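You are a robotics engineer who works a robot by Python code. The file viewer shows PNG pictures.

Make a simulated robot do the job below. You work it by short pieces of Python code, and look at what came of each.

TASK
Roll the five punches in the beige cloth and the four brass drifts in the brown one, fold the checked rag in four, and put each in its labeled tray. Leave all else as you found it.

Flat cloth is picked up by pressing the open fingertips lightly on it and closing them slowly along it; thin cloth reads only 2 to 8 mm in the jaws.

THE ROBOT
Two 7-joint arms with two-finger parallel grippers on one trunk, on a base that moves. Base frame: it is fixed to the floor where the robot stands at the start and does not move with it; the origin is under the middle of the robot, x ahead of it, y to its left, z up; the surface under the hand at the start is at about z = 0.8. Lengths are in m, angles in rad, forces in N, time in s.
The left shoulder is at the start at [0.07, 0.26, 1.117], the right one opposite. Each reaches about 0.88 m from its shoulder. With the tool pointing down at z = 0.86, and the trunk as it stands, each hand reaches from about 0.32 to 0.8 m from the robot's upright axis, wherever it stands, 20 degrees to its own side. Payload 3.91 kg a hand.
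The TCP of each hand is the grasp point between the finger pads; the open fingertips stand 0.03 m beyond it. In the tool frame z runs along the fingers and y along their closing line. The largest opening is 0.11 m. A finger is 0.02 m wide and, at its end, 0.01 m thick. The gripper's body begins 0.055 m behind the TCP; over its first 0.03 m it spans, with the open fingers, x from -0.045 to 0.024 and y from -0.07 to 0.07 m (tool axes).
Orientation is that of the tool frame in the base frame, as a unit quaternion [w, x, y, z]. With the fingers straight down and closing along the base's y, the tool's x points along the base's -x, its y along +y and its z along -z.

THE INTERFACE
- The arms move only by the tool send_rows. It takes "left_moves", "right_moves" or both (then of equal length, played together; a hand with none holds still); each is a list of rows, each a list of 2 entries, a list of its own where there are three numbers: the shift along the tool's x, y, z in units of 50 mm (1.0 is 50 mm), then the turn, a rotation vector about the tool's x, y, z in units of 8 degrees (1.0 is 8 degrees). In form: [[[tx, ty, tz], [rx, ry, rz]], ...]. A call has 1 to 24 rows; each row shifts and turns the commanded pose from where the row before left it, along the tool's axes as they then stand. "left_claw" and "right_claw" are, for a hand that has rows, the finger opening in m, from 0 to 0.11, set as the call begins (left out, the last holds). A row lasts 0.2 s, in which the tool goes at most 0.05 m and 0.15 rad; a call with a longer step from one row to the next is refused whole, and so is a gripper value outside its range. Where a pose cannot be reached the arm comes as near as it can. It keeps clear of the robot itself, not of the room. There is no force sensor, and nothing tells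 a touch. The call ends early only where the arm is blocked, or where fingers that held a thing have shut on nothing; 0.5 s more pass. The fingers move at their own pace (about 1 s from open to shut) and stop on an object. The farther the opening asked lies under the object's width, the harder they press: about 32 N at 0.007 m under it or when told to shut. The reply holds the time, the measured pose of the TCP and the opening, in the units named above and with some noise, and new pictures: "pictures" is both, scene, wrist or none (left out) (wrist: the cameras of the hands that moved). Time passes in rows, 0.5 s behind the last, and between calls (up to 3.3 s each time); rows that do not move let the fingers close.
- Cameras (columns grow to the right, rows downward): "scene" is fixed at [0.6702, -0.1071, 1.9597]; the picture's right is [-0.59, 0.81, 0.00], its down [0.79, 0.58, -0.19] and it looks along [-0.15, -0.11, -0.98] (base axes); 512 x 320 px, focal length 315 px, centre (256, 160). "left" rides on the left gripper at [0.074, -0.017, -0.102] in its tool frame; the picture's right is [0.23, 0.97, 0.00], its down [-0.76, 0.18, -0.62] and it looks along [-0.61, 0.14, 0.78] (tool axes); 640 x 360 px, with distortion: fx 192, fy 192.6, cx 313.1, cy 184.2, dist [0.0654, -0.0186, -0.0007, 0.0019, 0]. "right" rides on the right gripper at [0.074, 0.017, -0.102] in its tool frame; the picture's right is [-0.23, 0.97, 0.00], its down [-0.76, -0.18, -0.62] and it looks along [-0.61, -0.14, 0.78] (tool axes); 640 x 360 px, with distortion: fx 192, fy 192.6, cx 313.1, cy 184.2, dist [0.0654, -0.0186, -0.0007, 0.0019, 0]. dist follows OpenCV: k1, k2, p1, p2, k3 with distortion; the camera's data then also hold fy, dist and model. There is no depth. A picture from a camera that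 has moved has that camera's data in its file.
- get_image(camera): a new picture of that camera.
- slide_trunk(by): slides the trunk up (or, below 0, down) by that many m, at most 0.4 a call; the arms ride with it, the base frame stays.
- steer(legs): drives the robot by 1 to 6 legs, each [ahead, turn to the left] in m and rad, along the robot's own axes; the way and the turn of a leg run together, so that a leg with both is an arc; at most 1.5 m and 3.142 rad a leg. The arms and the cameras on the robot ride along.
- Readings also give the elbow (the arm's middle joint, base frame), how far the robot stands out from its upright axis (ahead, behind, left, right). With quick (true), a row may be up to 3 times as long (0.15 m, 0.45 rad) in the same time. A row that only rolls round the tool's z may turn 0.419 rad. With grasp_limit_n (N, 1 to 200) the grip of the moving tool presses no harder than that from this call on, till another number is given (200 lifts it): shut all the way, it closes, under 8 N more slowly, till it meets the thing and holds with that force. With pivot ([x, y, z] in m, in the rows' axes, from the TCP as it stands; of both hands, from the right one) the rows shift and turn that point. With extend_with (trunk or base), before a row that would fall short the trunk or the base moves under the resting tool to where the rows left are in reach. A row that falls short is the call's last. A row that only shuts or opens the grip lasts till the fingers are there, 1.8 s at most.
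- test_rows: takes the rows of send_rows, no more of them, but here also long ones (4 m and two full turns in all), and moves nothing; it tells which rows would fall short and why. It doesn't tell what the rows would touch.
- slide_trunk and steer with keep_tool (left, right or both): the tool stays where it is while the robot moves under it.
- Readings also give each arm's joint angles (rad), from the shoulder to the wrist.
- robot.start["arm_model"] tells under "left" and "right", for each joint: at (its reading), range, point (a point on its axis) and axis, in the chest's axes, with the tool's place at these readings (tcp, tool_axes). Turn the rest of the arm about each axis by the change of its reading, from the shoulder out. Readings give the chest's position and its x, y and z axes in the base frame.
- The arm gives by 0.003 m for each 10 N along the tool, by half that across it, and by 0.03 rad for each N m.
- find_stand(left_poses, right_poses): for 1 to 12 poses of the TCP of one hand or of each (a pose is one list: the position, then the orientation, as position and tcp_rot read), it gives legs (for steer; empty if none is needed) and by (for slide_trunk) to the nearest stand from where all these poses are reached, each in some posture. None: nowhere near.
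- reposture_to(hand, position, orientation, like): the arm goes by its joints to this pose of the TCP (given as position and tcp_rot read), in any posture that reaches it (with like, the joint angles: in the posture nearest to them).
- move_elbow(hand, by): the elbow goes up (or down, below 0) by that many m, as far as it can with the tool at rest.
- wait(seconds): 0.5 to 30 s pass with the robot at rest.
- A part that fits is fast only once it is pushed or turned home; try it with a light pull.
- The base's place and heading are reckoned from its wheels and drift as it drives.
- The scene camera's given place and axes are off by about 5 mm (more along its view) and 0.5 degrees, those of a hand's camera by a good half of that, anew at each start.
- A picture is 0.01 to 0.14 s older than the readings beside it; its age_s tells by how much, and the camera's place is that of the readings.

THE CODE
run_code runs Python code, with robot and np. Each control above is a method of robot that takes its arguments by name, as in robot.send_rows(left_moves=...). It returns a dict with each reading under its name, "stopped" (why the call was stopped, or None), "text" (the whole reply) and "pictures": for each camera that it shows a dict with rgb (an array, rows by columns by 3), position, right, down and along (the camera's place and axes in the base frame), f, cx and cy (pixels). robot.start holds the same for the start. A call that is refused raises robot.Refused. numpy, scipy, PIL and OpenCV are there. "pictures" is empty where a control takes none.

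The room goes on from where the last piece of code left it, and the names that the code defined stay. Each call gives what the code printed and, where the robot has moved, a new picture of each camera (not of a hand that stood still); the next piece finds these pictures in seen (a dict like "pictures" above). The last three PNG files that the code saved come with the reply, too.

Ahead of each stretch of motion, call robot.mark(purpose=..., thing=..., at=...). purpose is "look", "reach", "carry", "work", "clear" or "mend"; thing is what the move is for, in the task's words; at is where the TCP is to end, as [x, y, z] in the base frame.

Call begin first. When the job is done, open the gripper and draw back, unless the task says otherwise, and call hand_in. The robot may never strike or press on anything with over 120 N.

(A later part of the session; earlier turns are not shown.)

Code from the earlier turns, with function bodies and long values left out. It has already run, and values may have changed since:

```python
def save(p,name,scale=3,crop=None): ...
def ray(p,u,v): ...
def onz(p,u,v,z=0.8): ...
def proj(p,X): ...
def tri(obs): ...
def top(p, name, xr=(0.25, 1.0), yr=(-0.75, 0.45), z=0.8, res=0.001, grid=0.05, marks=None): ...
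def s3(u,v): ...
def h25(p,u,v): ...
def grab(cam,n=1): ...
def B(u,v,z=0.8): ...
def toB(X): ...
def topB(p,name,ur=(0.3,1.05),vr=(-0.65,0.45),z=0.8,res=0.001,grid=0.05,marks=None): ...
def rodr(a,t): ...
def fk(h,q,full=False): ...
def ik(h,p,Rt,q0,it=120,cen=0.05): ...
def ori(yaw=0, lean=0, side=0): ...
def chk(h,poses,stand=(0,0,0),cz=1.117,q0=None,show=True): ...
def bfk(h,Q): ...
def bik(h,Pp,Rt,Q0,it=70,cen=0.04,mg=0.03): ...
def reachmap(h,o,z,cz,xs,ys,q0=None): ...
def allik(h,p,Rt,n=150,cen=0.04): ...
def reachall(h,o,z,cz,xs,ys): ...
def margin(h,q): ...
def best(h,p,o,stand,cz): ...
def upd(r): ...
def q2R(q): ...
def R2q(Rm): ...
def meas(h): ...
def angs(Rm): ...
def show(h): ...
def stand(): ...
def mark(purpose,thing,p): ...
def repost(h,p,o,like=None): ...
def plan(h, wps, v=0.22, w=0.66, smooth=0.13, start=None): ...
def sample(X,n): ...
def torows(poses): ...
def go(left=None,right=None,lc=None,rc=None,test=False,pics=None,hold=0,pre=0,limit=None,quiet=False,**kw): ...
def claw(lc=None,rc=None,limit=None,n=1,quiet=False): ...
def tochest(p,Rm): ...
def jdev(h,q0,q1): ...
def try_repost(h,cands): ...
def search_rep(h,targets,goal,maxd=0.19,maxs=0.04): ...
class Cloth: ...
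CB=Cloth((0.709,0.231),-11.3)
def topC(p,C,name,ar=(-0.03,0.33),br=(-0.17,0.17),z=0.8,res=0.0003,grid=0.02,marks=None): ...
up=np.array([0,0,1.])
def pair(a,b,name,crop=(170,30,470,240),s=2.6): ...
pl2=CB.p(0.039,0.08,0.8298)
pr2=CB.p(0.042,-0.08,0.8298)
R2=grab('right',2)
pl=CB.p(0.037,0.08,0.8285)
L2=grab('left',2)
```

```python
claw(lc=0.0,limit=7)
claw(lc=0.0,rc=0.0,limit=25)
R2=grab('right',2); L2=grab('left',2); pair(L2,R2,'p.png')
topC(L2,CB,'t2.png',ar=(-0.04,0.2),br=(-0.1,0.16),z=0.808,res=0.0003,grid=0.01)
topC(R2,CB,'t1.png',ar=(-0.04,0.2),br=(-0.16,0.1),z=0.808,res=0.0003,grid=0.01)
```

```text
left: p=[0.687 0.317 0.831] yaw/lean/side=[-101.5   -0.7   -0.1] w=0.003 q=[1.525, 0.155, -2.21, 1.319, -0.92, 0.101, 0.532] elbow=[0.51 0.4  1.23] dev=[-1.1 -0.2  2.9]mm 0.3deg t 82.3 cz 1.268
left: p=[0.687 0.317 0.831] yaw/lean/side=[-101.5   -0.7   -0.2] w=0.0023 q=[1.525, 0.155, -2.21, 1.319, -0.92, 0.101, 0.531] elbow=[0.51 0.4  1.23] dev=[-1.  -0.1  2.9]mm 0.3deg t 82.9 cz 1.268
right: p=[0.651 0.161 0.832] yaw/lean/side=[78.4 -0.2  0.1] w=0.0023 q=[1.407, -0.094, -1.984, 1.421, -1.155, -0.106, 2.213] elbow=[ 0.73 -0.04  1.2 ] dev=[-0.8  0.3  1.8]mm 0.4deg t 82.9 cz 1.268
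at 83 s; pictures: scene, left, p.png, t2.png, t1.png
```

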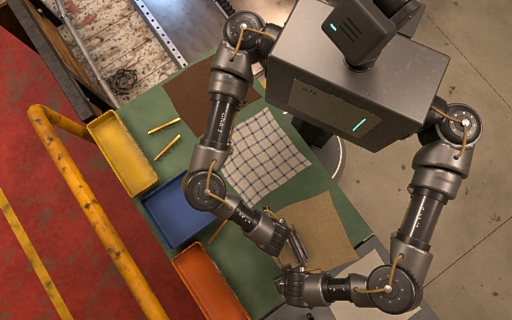

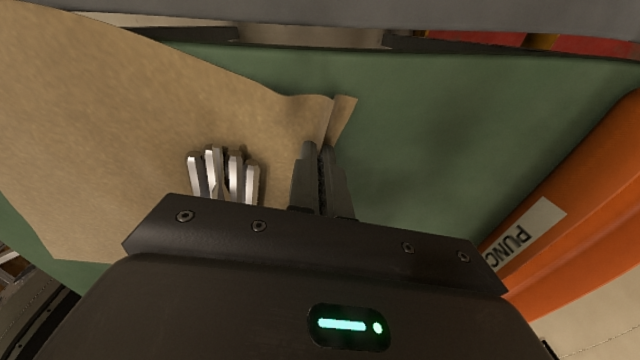

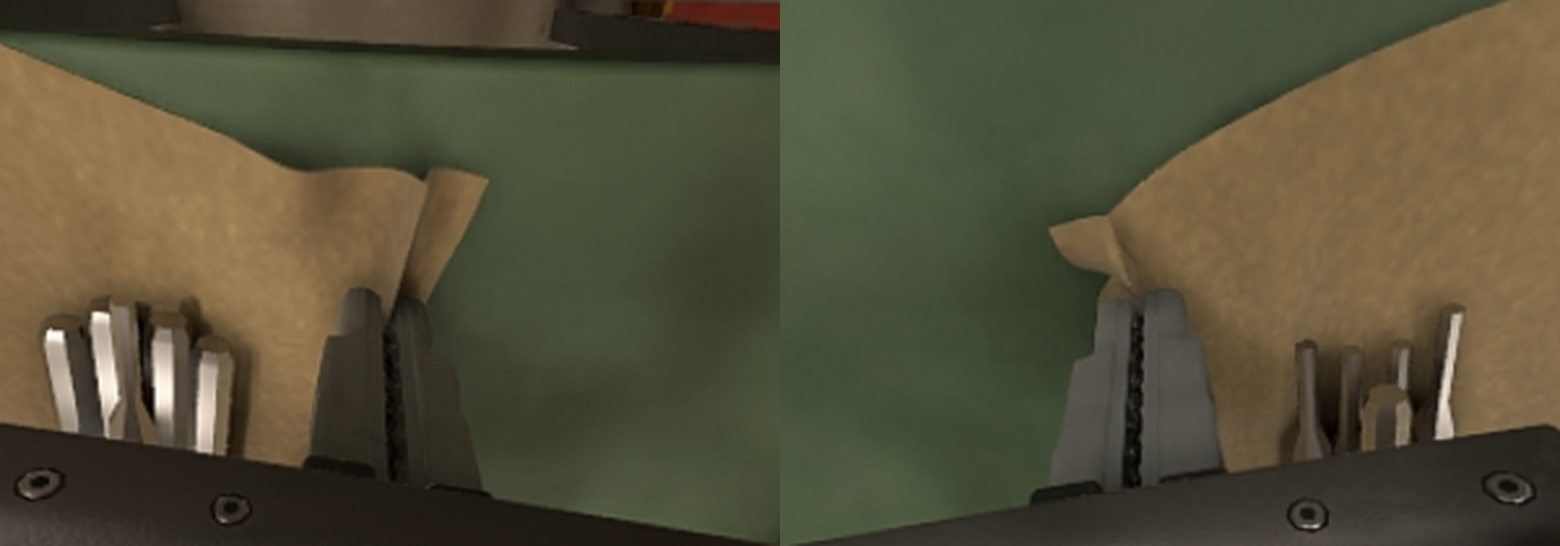

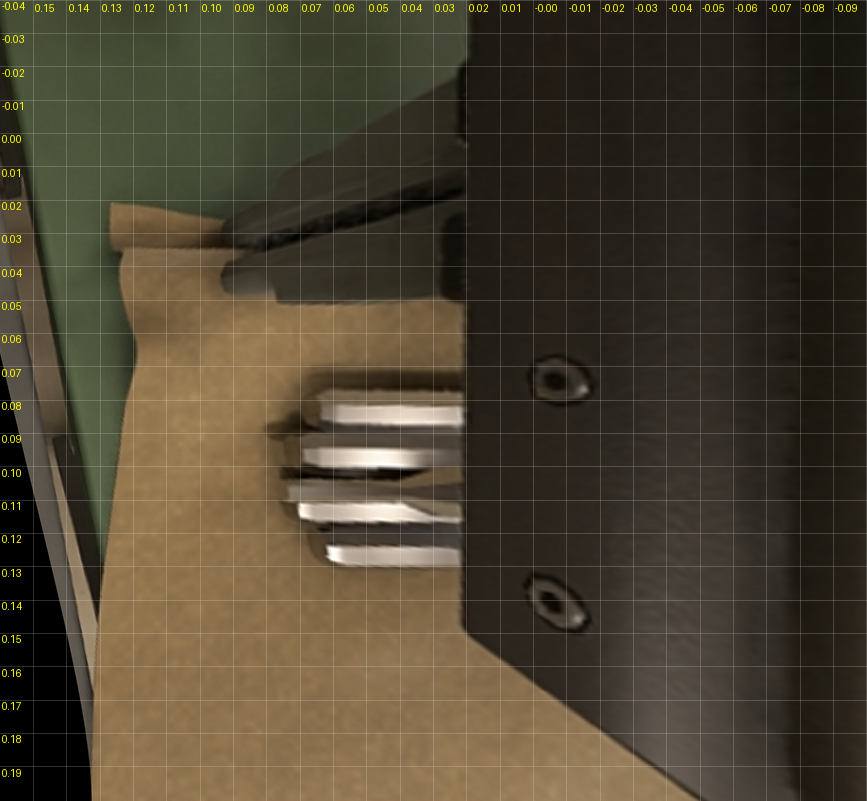

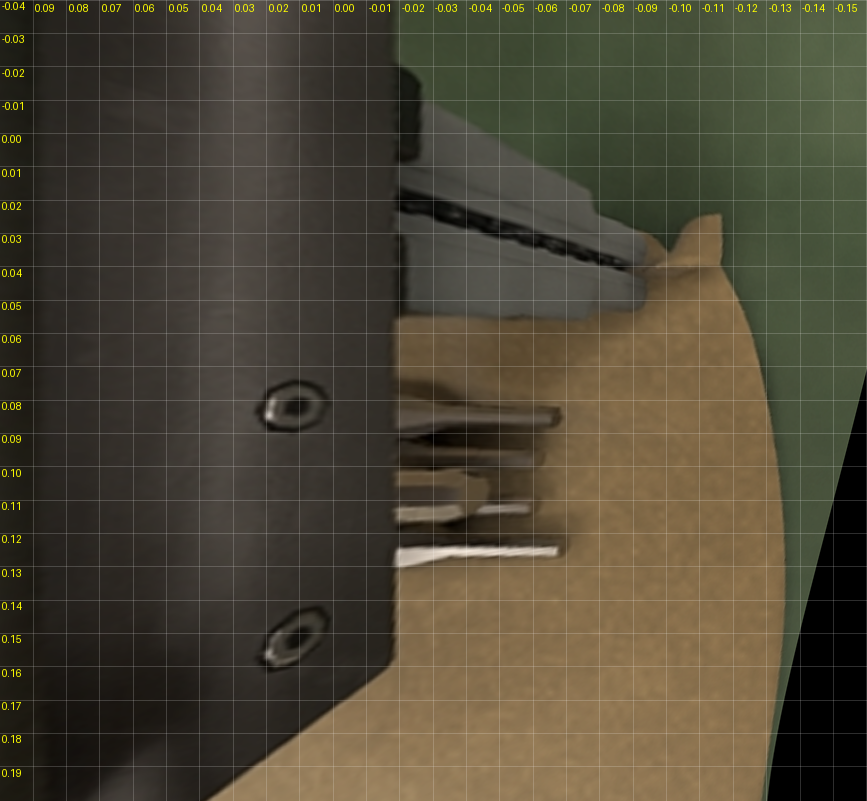

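```python
def tipw(C,a,b,z,yaw,lean=0,side=0,v=None):
    o=C.o(yaw,lean,side); p=C.p(a,b,z)-0.03*o[:,2]
    return (p,o) if v is None else (p,o,v)
arc=[(0.043,0.818,0),(0.058,0.834,-3),(0.08,0.84,-6),(0.112,0.835,-10)]
mark('work','beige cloth',CB.p(0.112,0.08,0.865))
go(left=[tipw(CB,a,0.08,z,-90,l,l*0.5,0.07) for a,z,l in arc],right=[tipw(CB,a+0.002,-0.08,z,90,l,-l,0.07) for a,z,l in arc])
R2=grab('right',2); L2=grab('left',2); pair(L2,R2,'p.png')
```

```text
left: p=[0.61  0.335 0.864] yaw/lean/side=[-101.6   -8.8   -6.9] w=0.0023 q=[1.583, 0.499, -2.157, 1.792, -0.803, -0.131, 0.559] elbow=[0.42 0.5  1.25] dev=[ 0.   0.  -0.2]mm 0.2deg t 85.2 cz 1.2675
right: p=[0.576 0.171 0.865] yaw/lean/side=[ 78.5 -11.8   7.9] w=0.0023 q=[1.452, -0.243, -1.986, 1.721, -1.279, -0.407, 2.674] elbow=[0.69 0.01 1.21] dev=[0.5 0.5 0.4]mm 0.1deg t 85.2 cz 1.2675
at 85 s; pictures: scene, right, left, p.png
```

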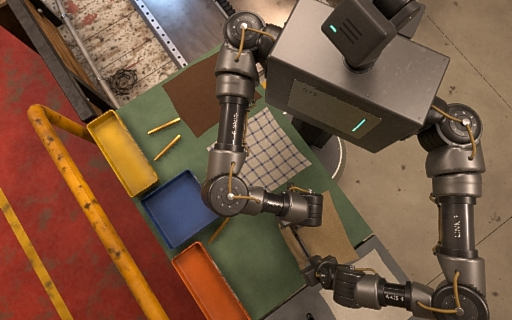

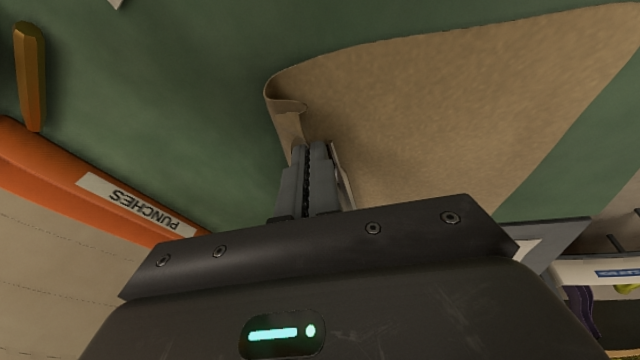

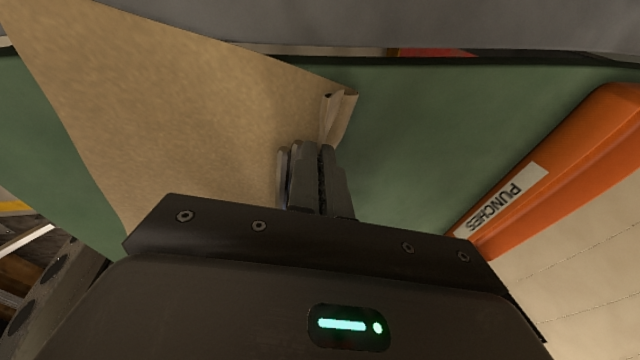

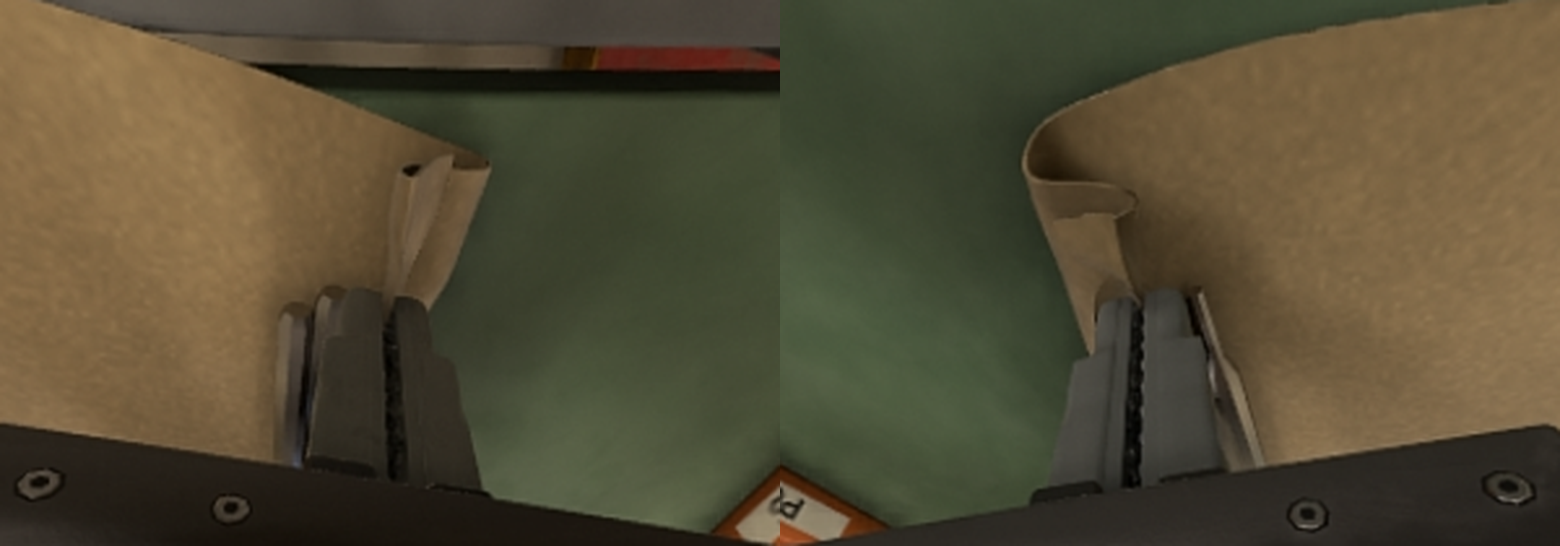

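```python
S1=grab('scene',4)
topC(S1,CB,'t0.png',ar=(0.0,0.38),br=(-0.19,0.19),z=0.805,res=0.0004)
topC(L2,CB,'t2.png',ar=(0.04,0.36),br=(-0.16,0.16),z=0.806,res=0.0004,grid=0.02)
topC(R2,CB,'t1.png',ar=(0.04,0.36),br=(-0.16,0.16),z=0.806,res=0.0004,grid=0.02)
```

```text
at 85 s; pictures: t0.png, t2.png, t1.png
```

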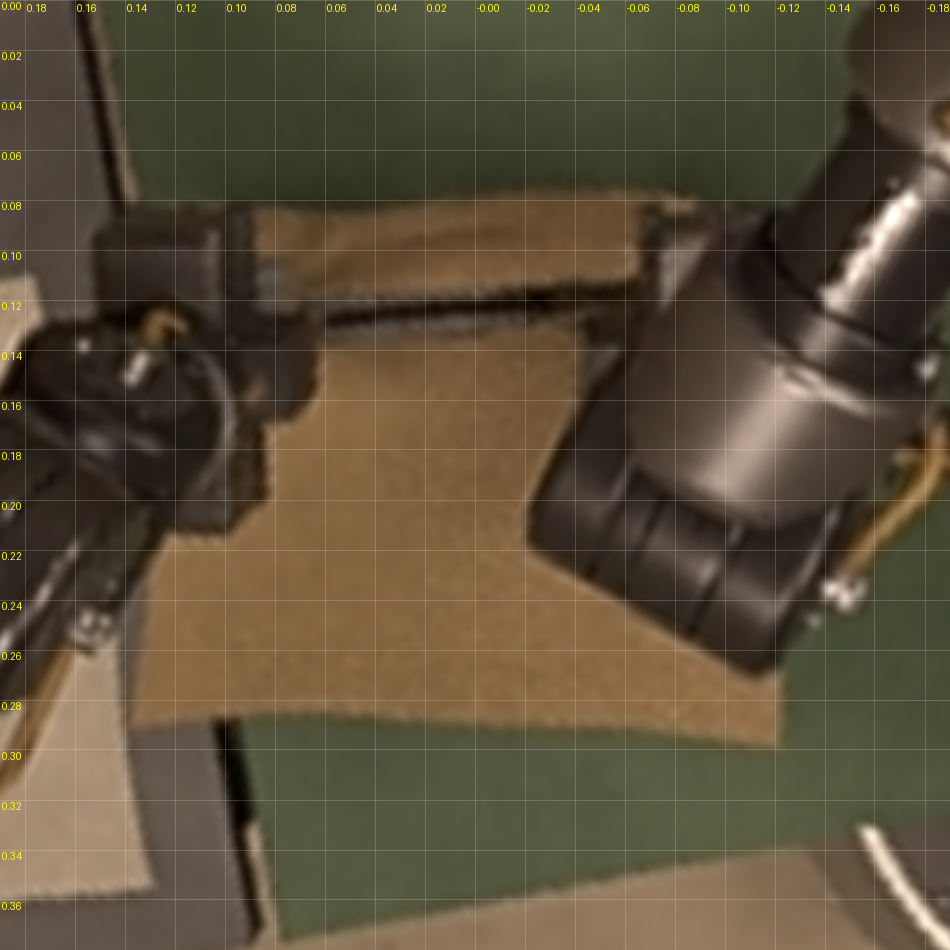

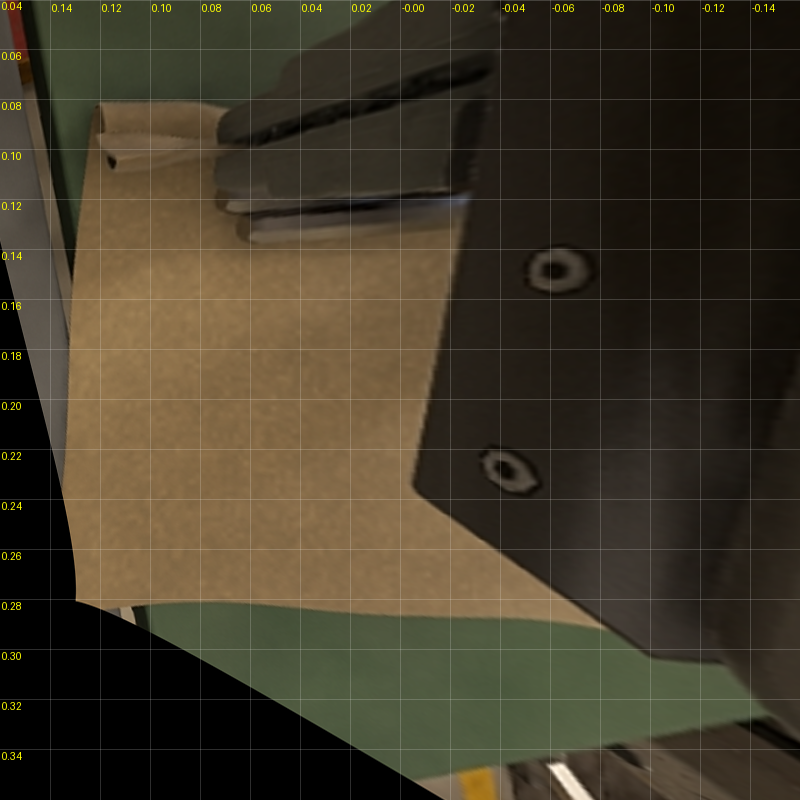

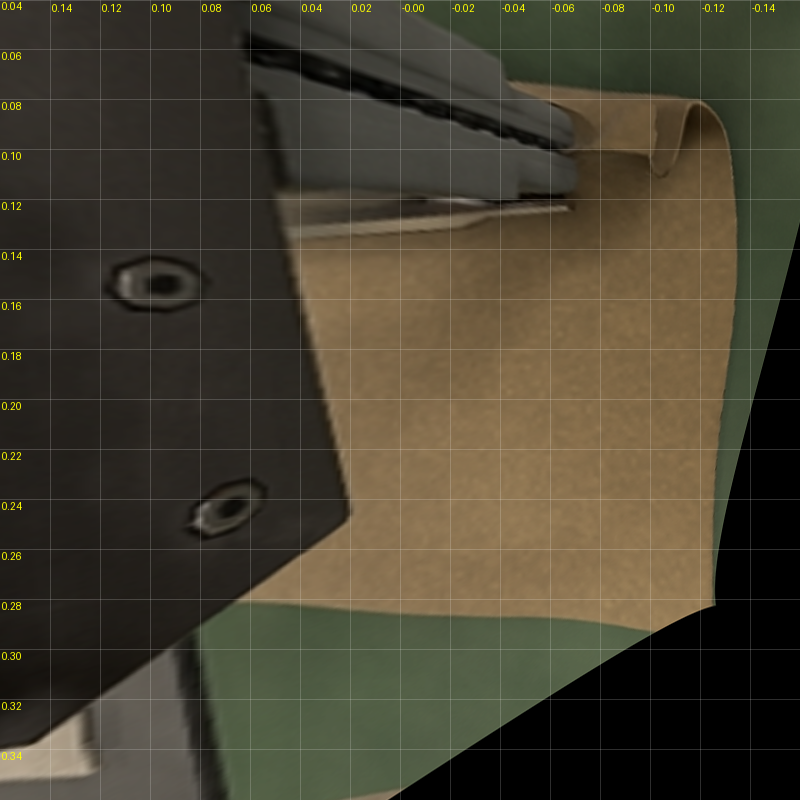

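```python
wl_=[tipw(CB,0.135,0.08,0.832,-90,-18,-5,0.05),tipw(CB,0.152,0.08,0.822,-90,-26,-5,0.05)]
wr_=[tipw(CB,0.135,-0.08,0.832,90,-13,13,0.05),tipw(CB,0.152,-0.08,0.822,90,-16,15,0.05)]
go(left=wl_,right=wr_,test=True)
mark('work','beige cloth',wl_[-1][0])
go(left=wl_,right=wr_)
R2=grab('right',2); L2=grab('left',2); pair(L2,R2,'p.png'); S1=grab('scene',4)
topC(S1,CB,'t0.png',ar=(0.0,0.38),br=(-0.19,0.19),z=0.81,res=0.0004)
```

```text
test 7 rows: every row is in reach
left: p=[0.562 0.345 0.849] yaw/lean/side=[-102.6  -24.5  -10.2] w=0.0023 q=[1.426, 0.789, -2.121, 2.016, -0.513, -0.452, 0.288] elbow=[0.33 0.55 1.21] dev=[-1.1  0.5 -0.1]mm 0.2deg t 87.0 cz 1.2675
right: p=[0.534 0.178 0.85 ] yaw/lean/side=[ 78.6 -18.3  11.4] w=0.0023 q=[1.398, -0.4, -2.059, 1.719, -1.377, -0.545, 2.904] elbow=[0.65 0.04 1.2 ] dev=[-0.5  0.9  0.4]mm 0.3deg t 87.0 cz 1.2675
at 87 s; pictures: scene, right, left, p.png, t0.png
```

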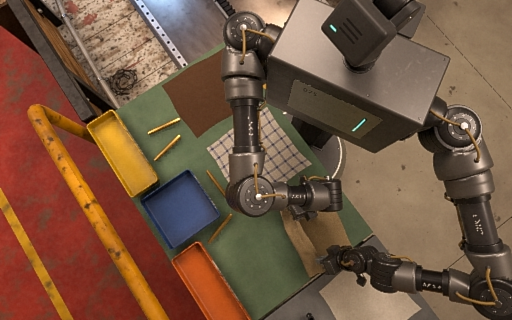

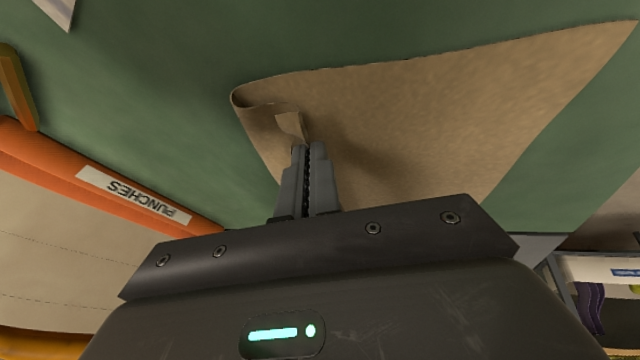

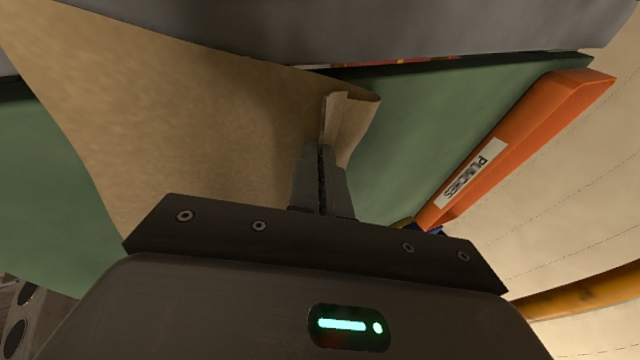

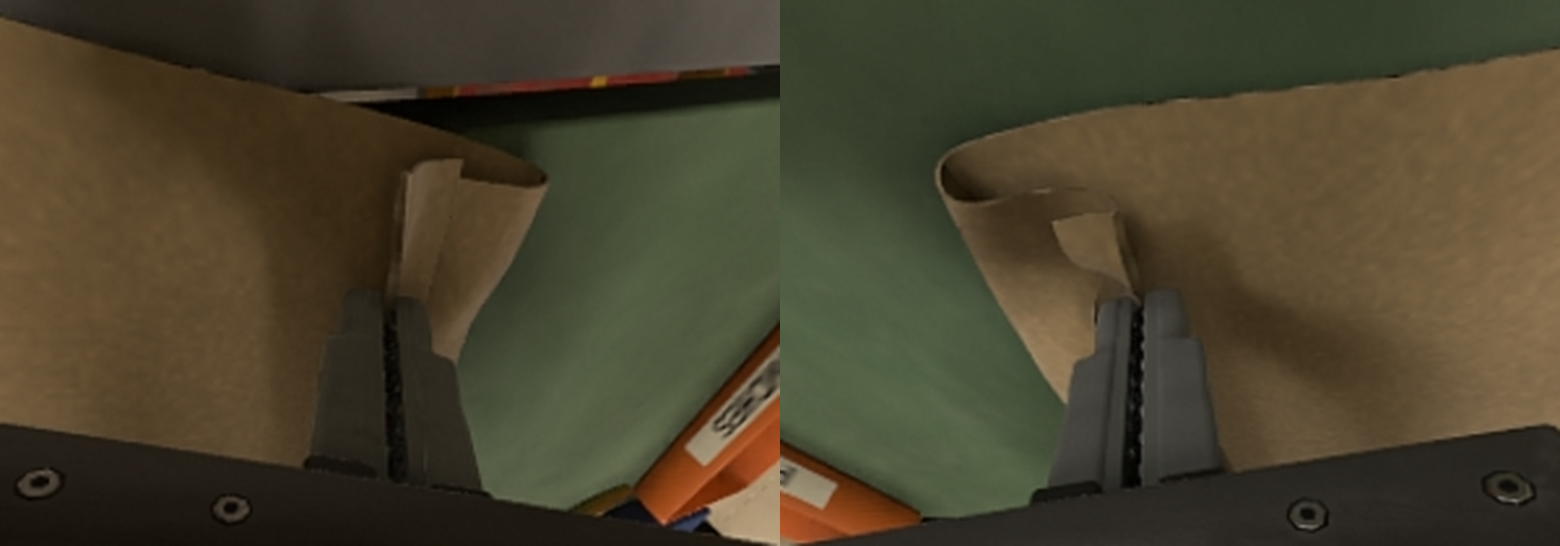

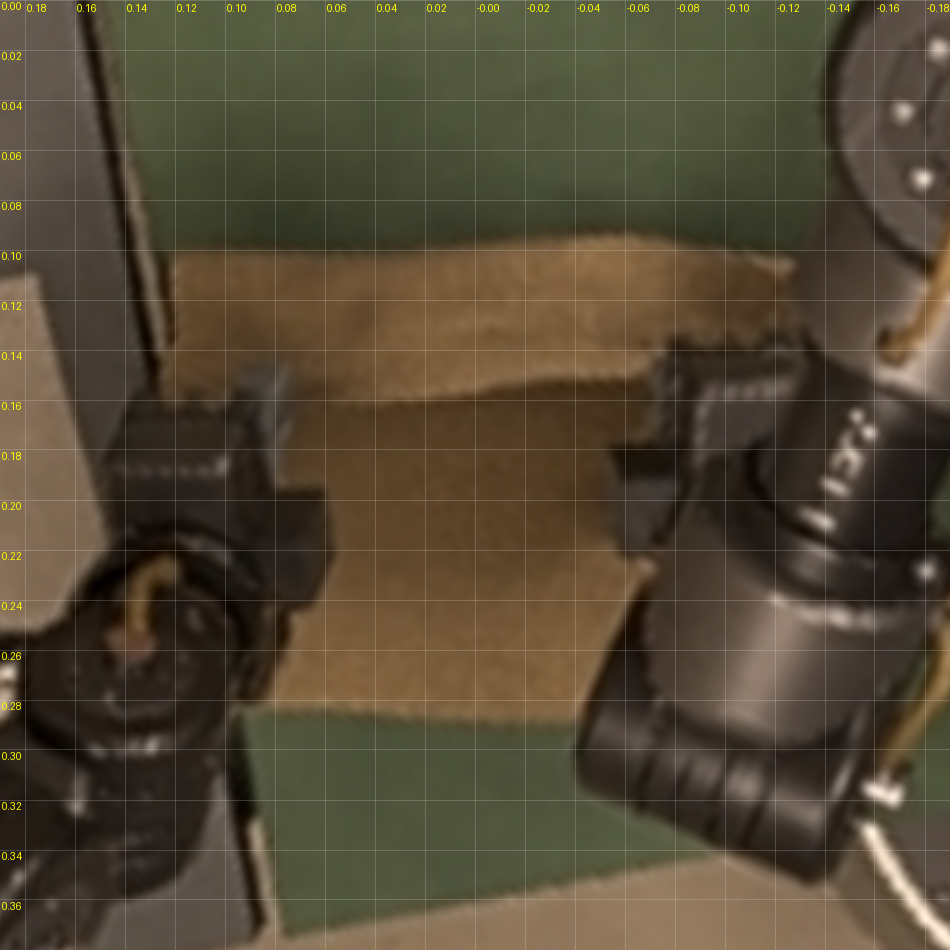

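```python
mark('clear','beige cloth',CB.p(0.19,0.085,0.87))
claw(lc=0.022,rc=0.022,limit=200)
R2=grab('right',2); L2=grab('left',2); pair(L2,R2,'p.png'); S1=grab('scene',4)
topC(S1,CB,'t0.png',ar=(0.0,0.38),br=(-0.19,0.19),z=0.81,res=0.0004)
```

```text
left: p=[0.562 0.345 0.849] yaw/lean/side=[-102.6  -24.5  -10.2] w=0.022 q=[1.426, 0.789, -2.121, 2.014, -0.513, -0.45, 0.288] elbow=[0.32 0.55 1.21] dev=[-0.8  0.9 -0.4]mm 0.2deg t 87.8 cz 1.2674
right: p=[0.534 0.177 0.85 ] yaw/lean/side=[ 78.7 -18.7  12. ] w=0.022 q=[1.396, -0.401, -2.063, 1.723, -1.379, -0.555, 2.911] elbow=[0.65 0.04 1.2 ] dev=[-0.4  0.8  0. ]mm 0.4deg t 87.8 cz 1.2674
at 88 s; pictures: scene, right, left, p.png, t0.png
```

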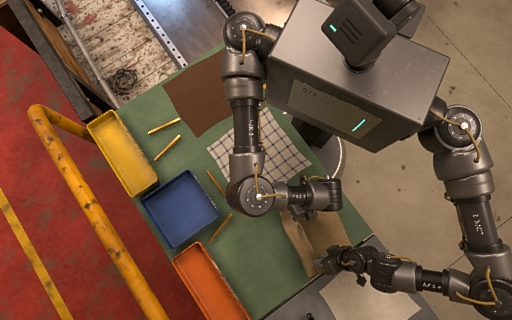

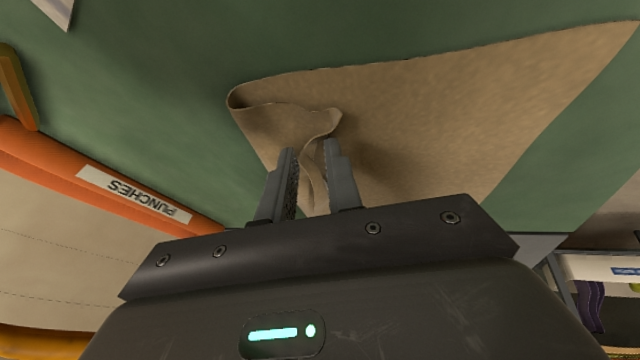

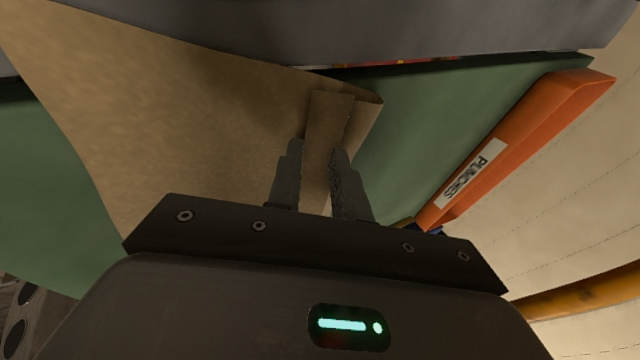

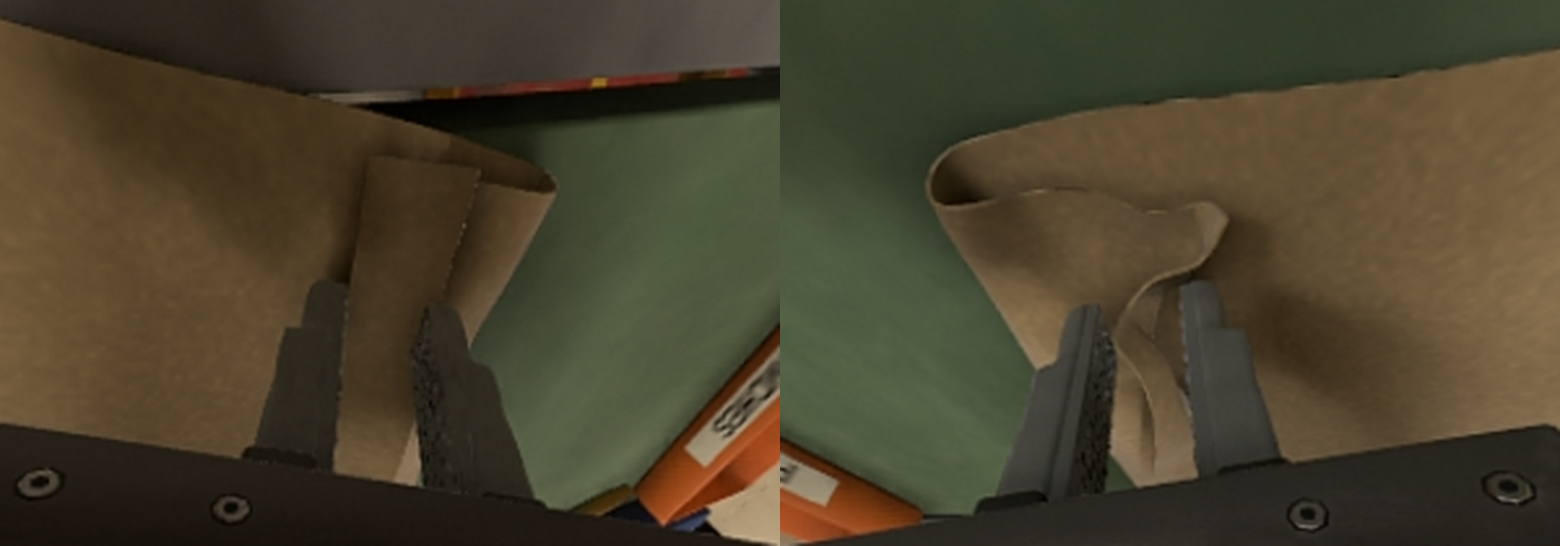

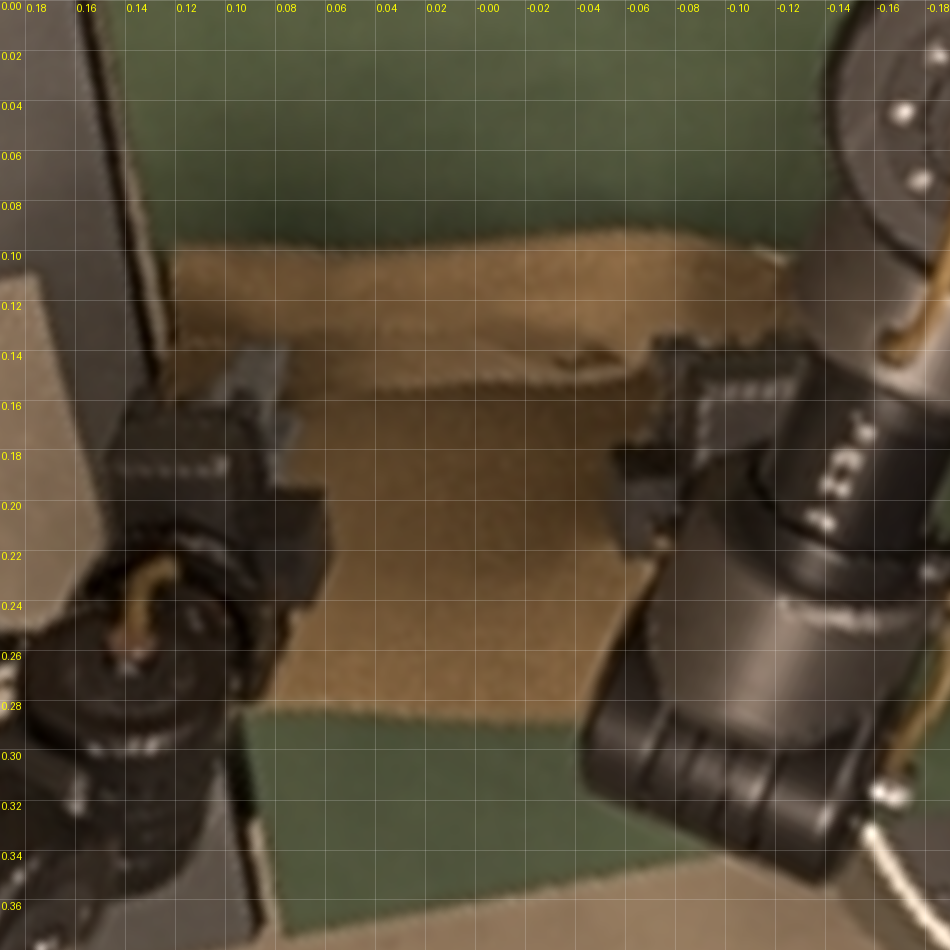

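```python
wl_=[tipw(CB,0.165,0.08,0.818,-90,-22,-5,0.06),tipw(CB,0.19,0.08,0.82,-90,-16,-5,0.06),tipw(CB,0.18,0.07,0.86,-90,-8,-3,0.1),tipw(CB,0.135,0.012,0.865,-90,0,0,0.12)]
wr_=[tipw(CB,0.165,-0.082,0.818,90,-12,15,0.06),tipw(CB,0.187,-0.085,0.82,90,-6,16,0.06),tipw(CB,0.18,-0.11,0.855,90,-3,18,0.1),tipw(CB,0.135,-0.175,0.86,90,0,28,0.12)]
go(left=wl_,right=wr_,test=True)
```

```text
test 10 rows: every row is in reach
at 88 s; pictures: scene
```

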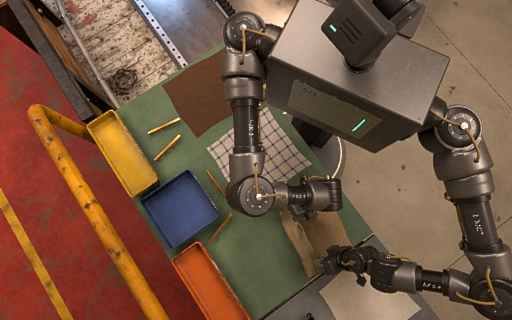

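```python
go(left=wl_[:3],right=wr_[:3])
S1=grab('scene',4); topC(S1,CB,'t0.png',ar=(0.0,0.38),br=(-0.19,0.19),z=0.81,res=0.0004)
R2=grab('right',2); L2=grab('left',2); pair(L2,R2,'p.png')
```

```text
left: p=[0.541 0.338 0.89 ] yaw/lean/side=[-101.6   -7.3   -4.7] w=0.022 q=[1.621, 0.623, -2.128, 2.056, -0.93, -0.246, 0.658] elbow=[0.39 0.52 1.27] dev=[-1.2  0.8 -0.1]mm 0.3deg t 90.0 cz 1.267
right: p=[0.507 0.15  0.884] yaw/lean/side=[79.1 -6.4 17.1] w=0.022 q=[1.438, -0.243, -1.96, 2.002, -1.272, -0.583, 2.913] elbow=[0.69 0.01 1.21] dev=[-0.6  0.6  0.1]mm 0.1deg t 90.0 cz 1.267
at 90 s; pictures: scene, right, left, t0.png, p.png
```

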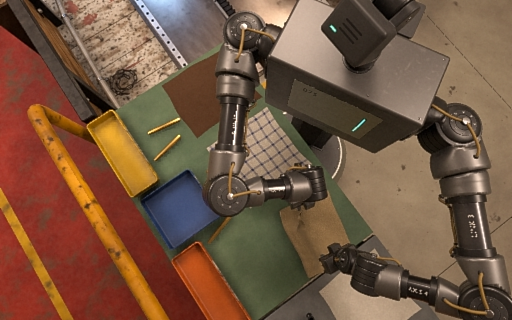

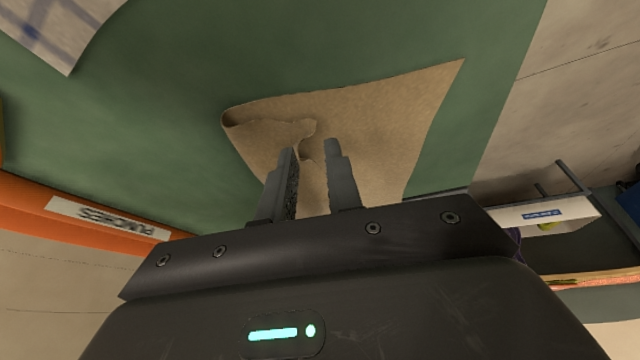

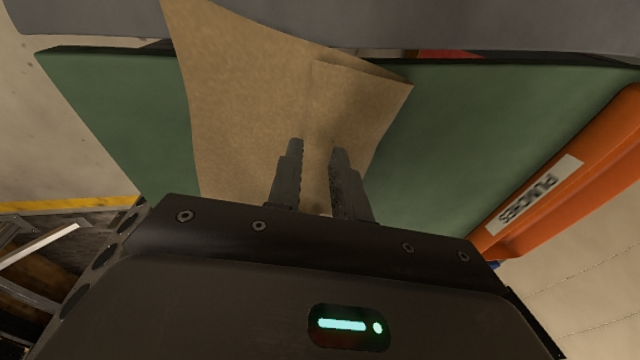

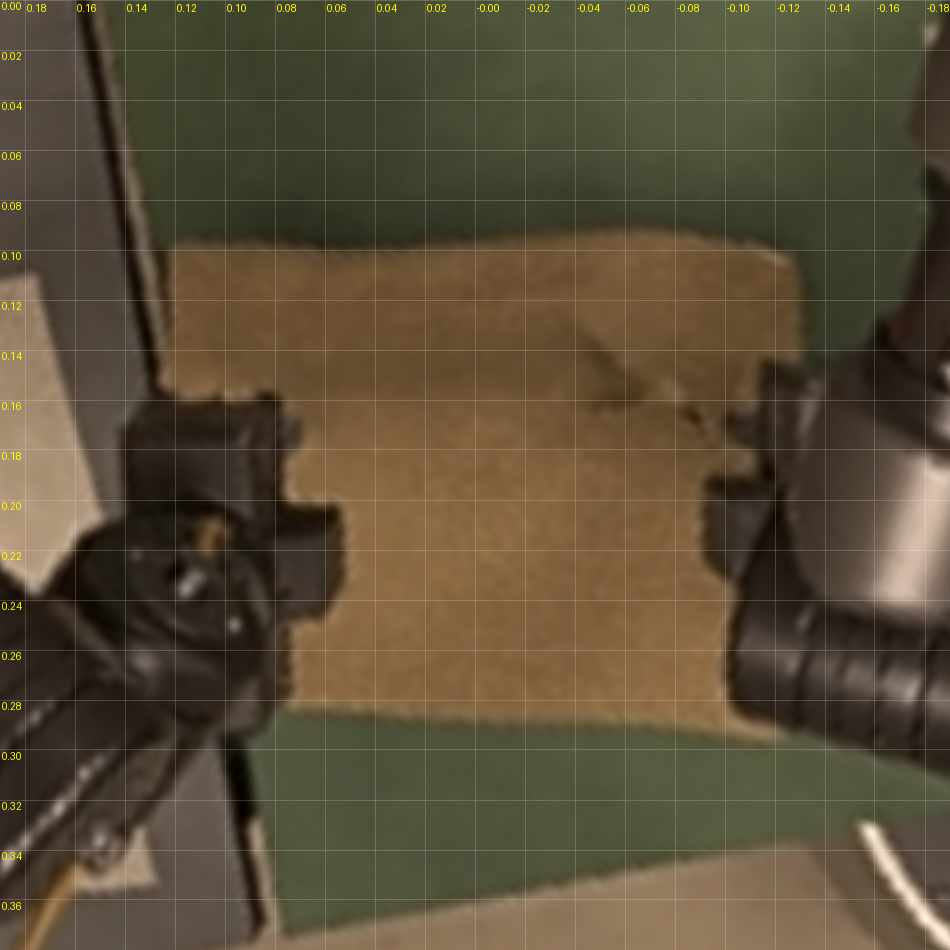

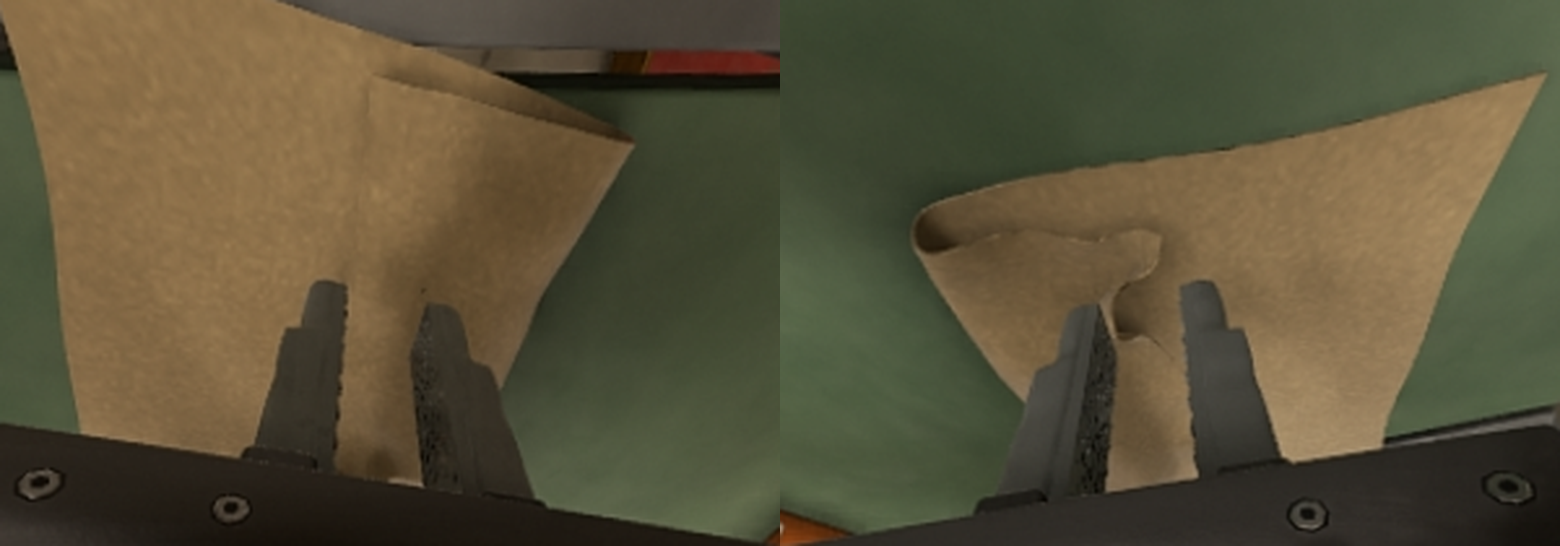

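```python
save(R2,'r0.png',7,crop=(200,70,400,220))
mark('reach','beige cloth',CB.p(0.125,0.012,0.88))
go(left=[tipw(CB,0.127,0.012,0.85,-90,0,0,0.12)],right=[tipw(CB,0.14,-0.17,0.85,90,0,30,0.12)],lc=0.075,rc=0.11)
R2=grab('right',3); L2=grab('left',3); save(R2,'r1.png',5,crop=(180,60,460,230)); save(L2,'l1.png',4,crop=(150,20,500,240))
```

```text
left: p=[0.586 0.269 0.88 ] yaw/lean/side=[-101.2   -0.1    0.1] w=0.0752 q=[1.604, 0.286, -2.107, 1.885, -1.058, -0.127, 0.878] elbow=[0.48 0.44 1.26] dev=[-0.7  0.8 -0.3]mm 0.1deg t 91.5 cz 1.267
right: p=[0.535 0.078 0.877] yaw/lean/side=[79.9 -5.9 29.3] w=0.1098 q=[1.353, 0.017, -2.058, 2.292, -1.176, -0.993, 2.843] elbow=[ 0.75 -0.07  1.17] dev=[-0.3  0.8  0.8]mm 0.4deg t 91.5 cz 1.267
at 92 s; pictures: scene, right, left, r0.png, r1.png, l1.png
```

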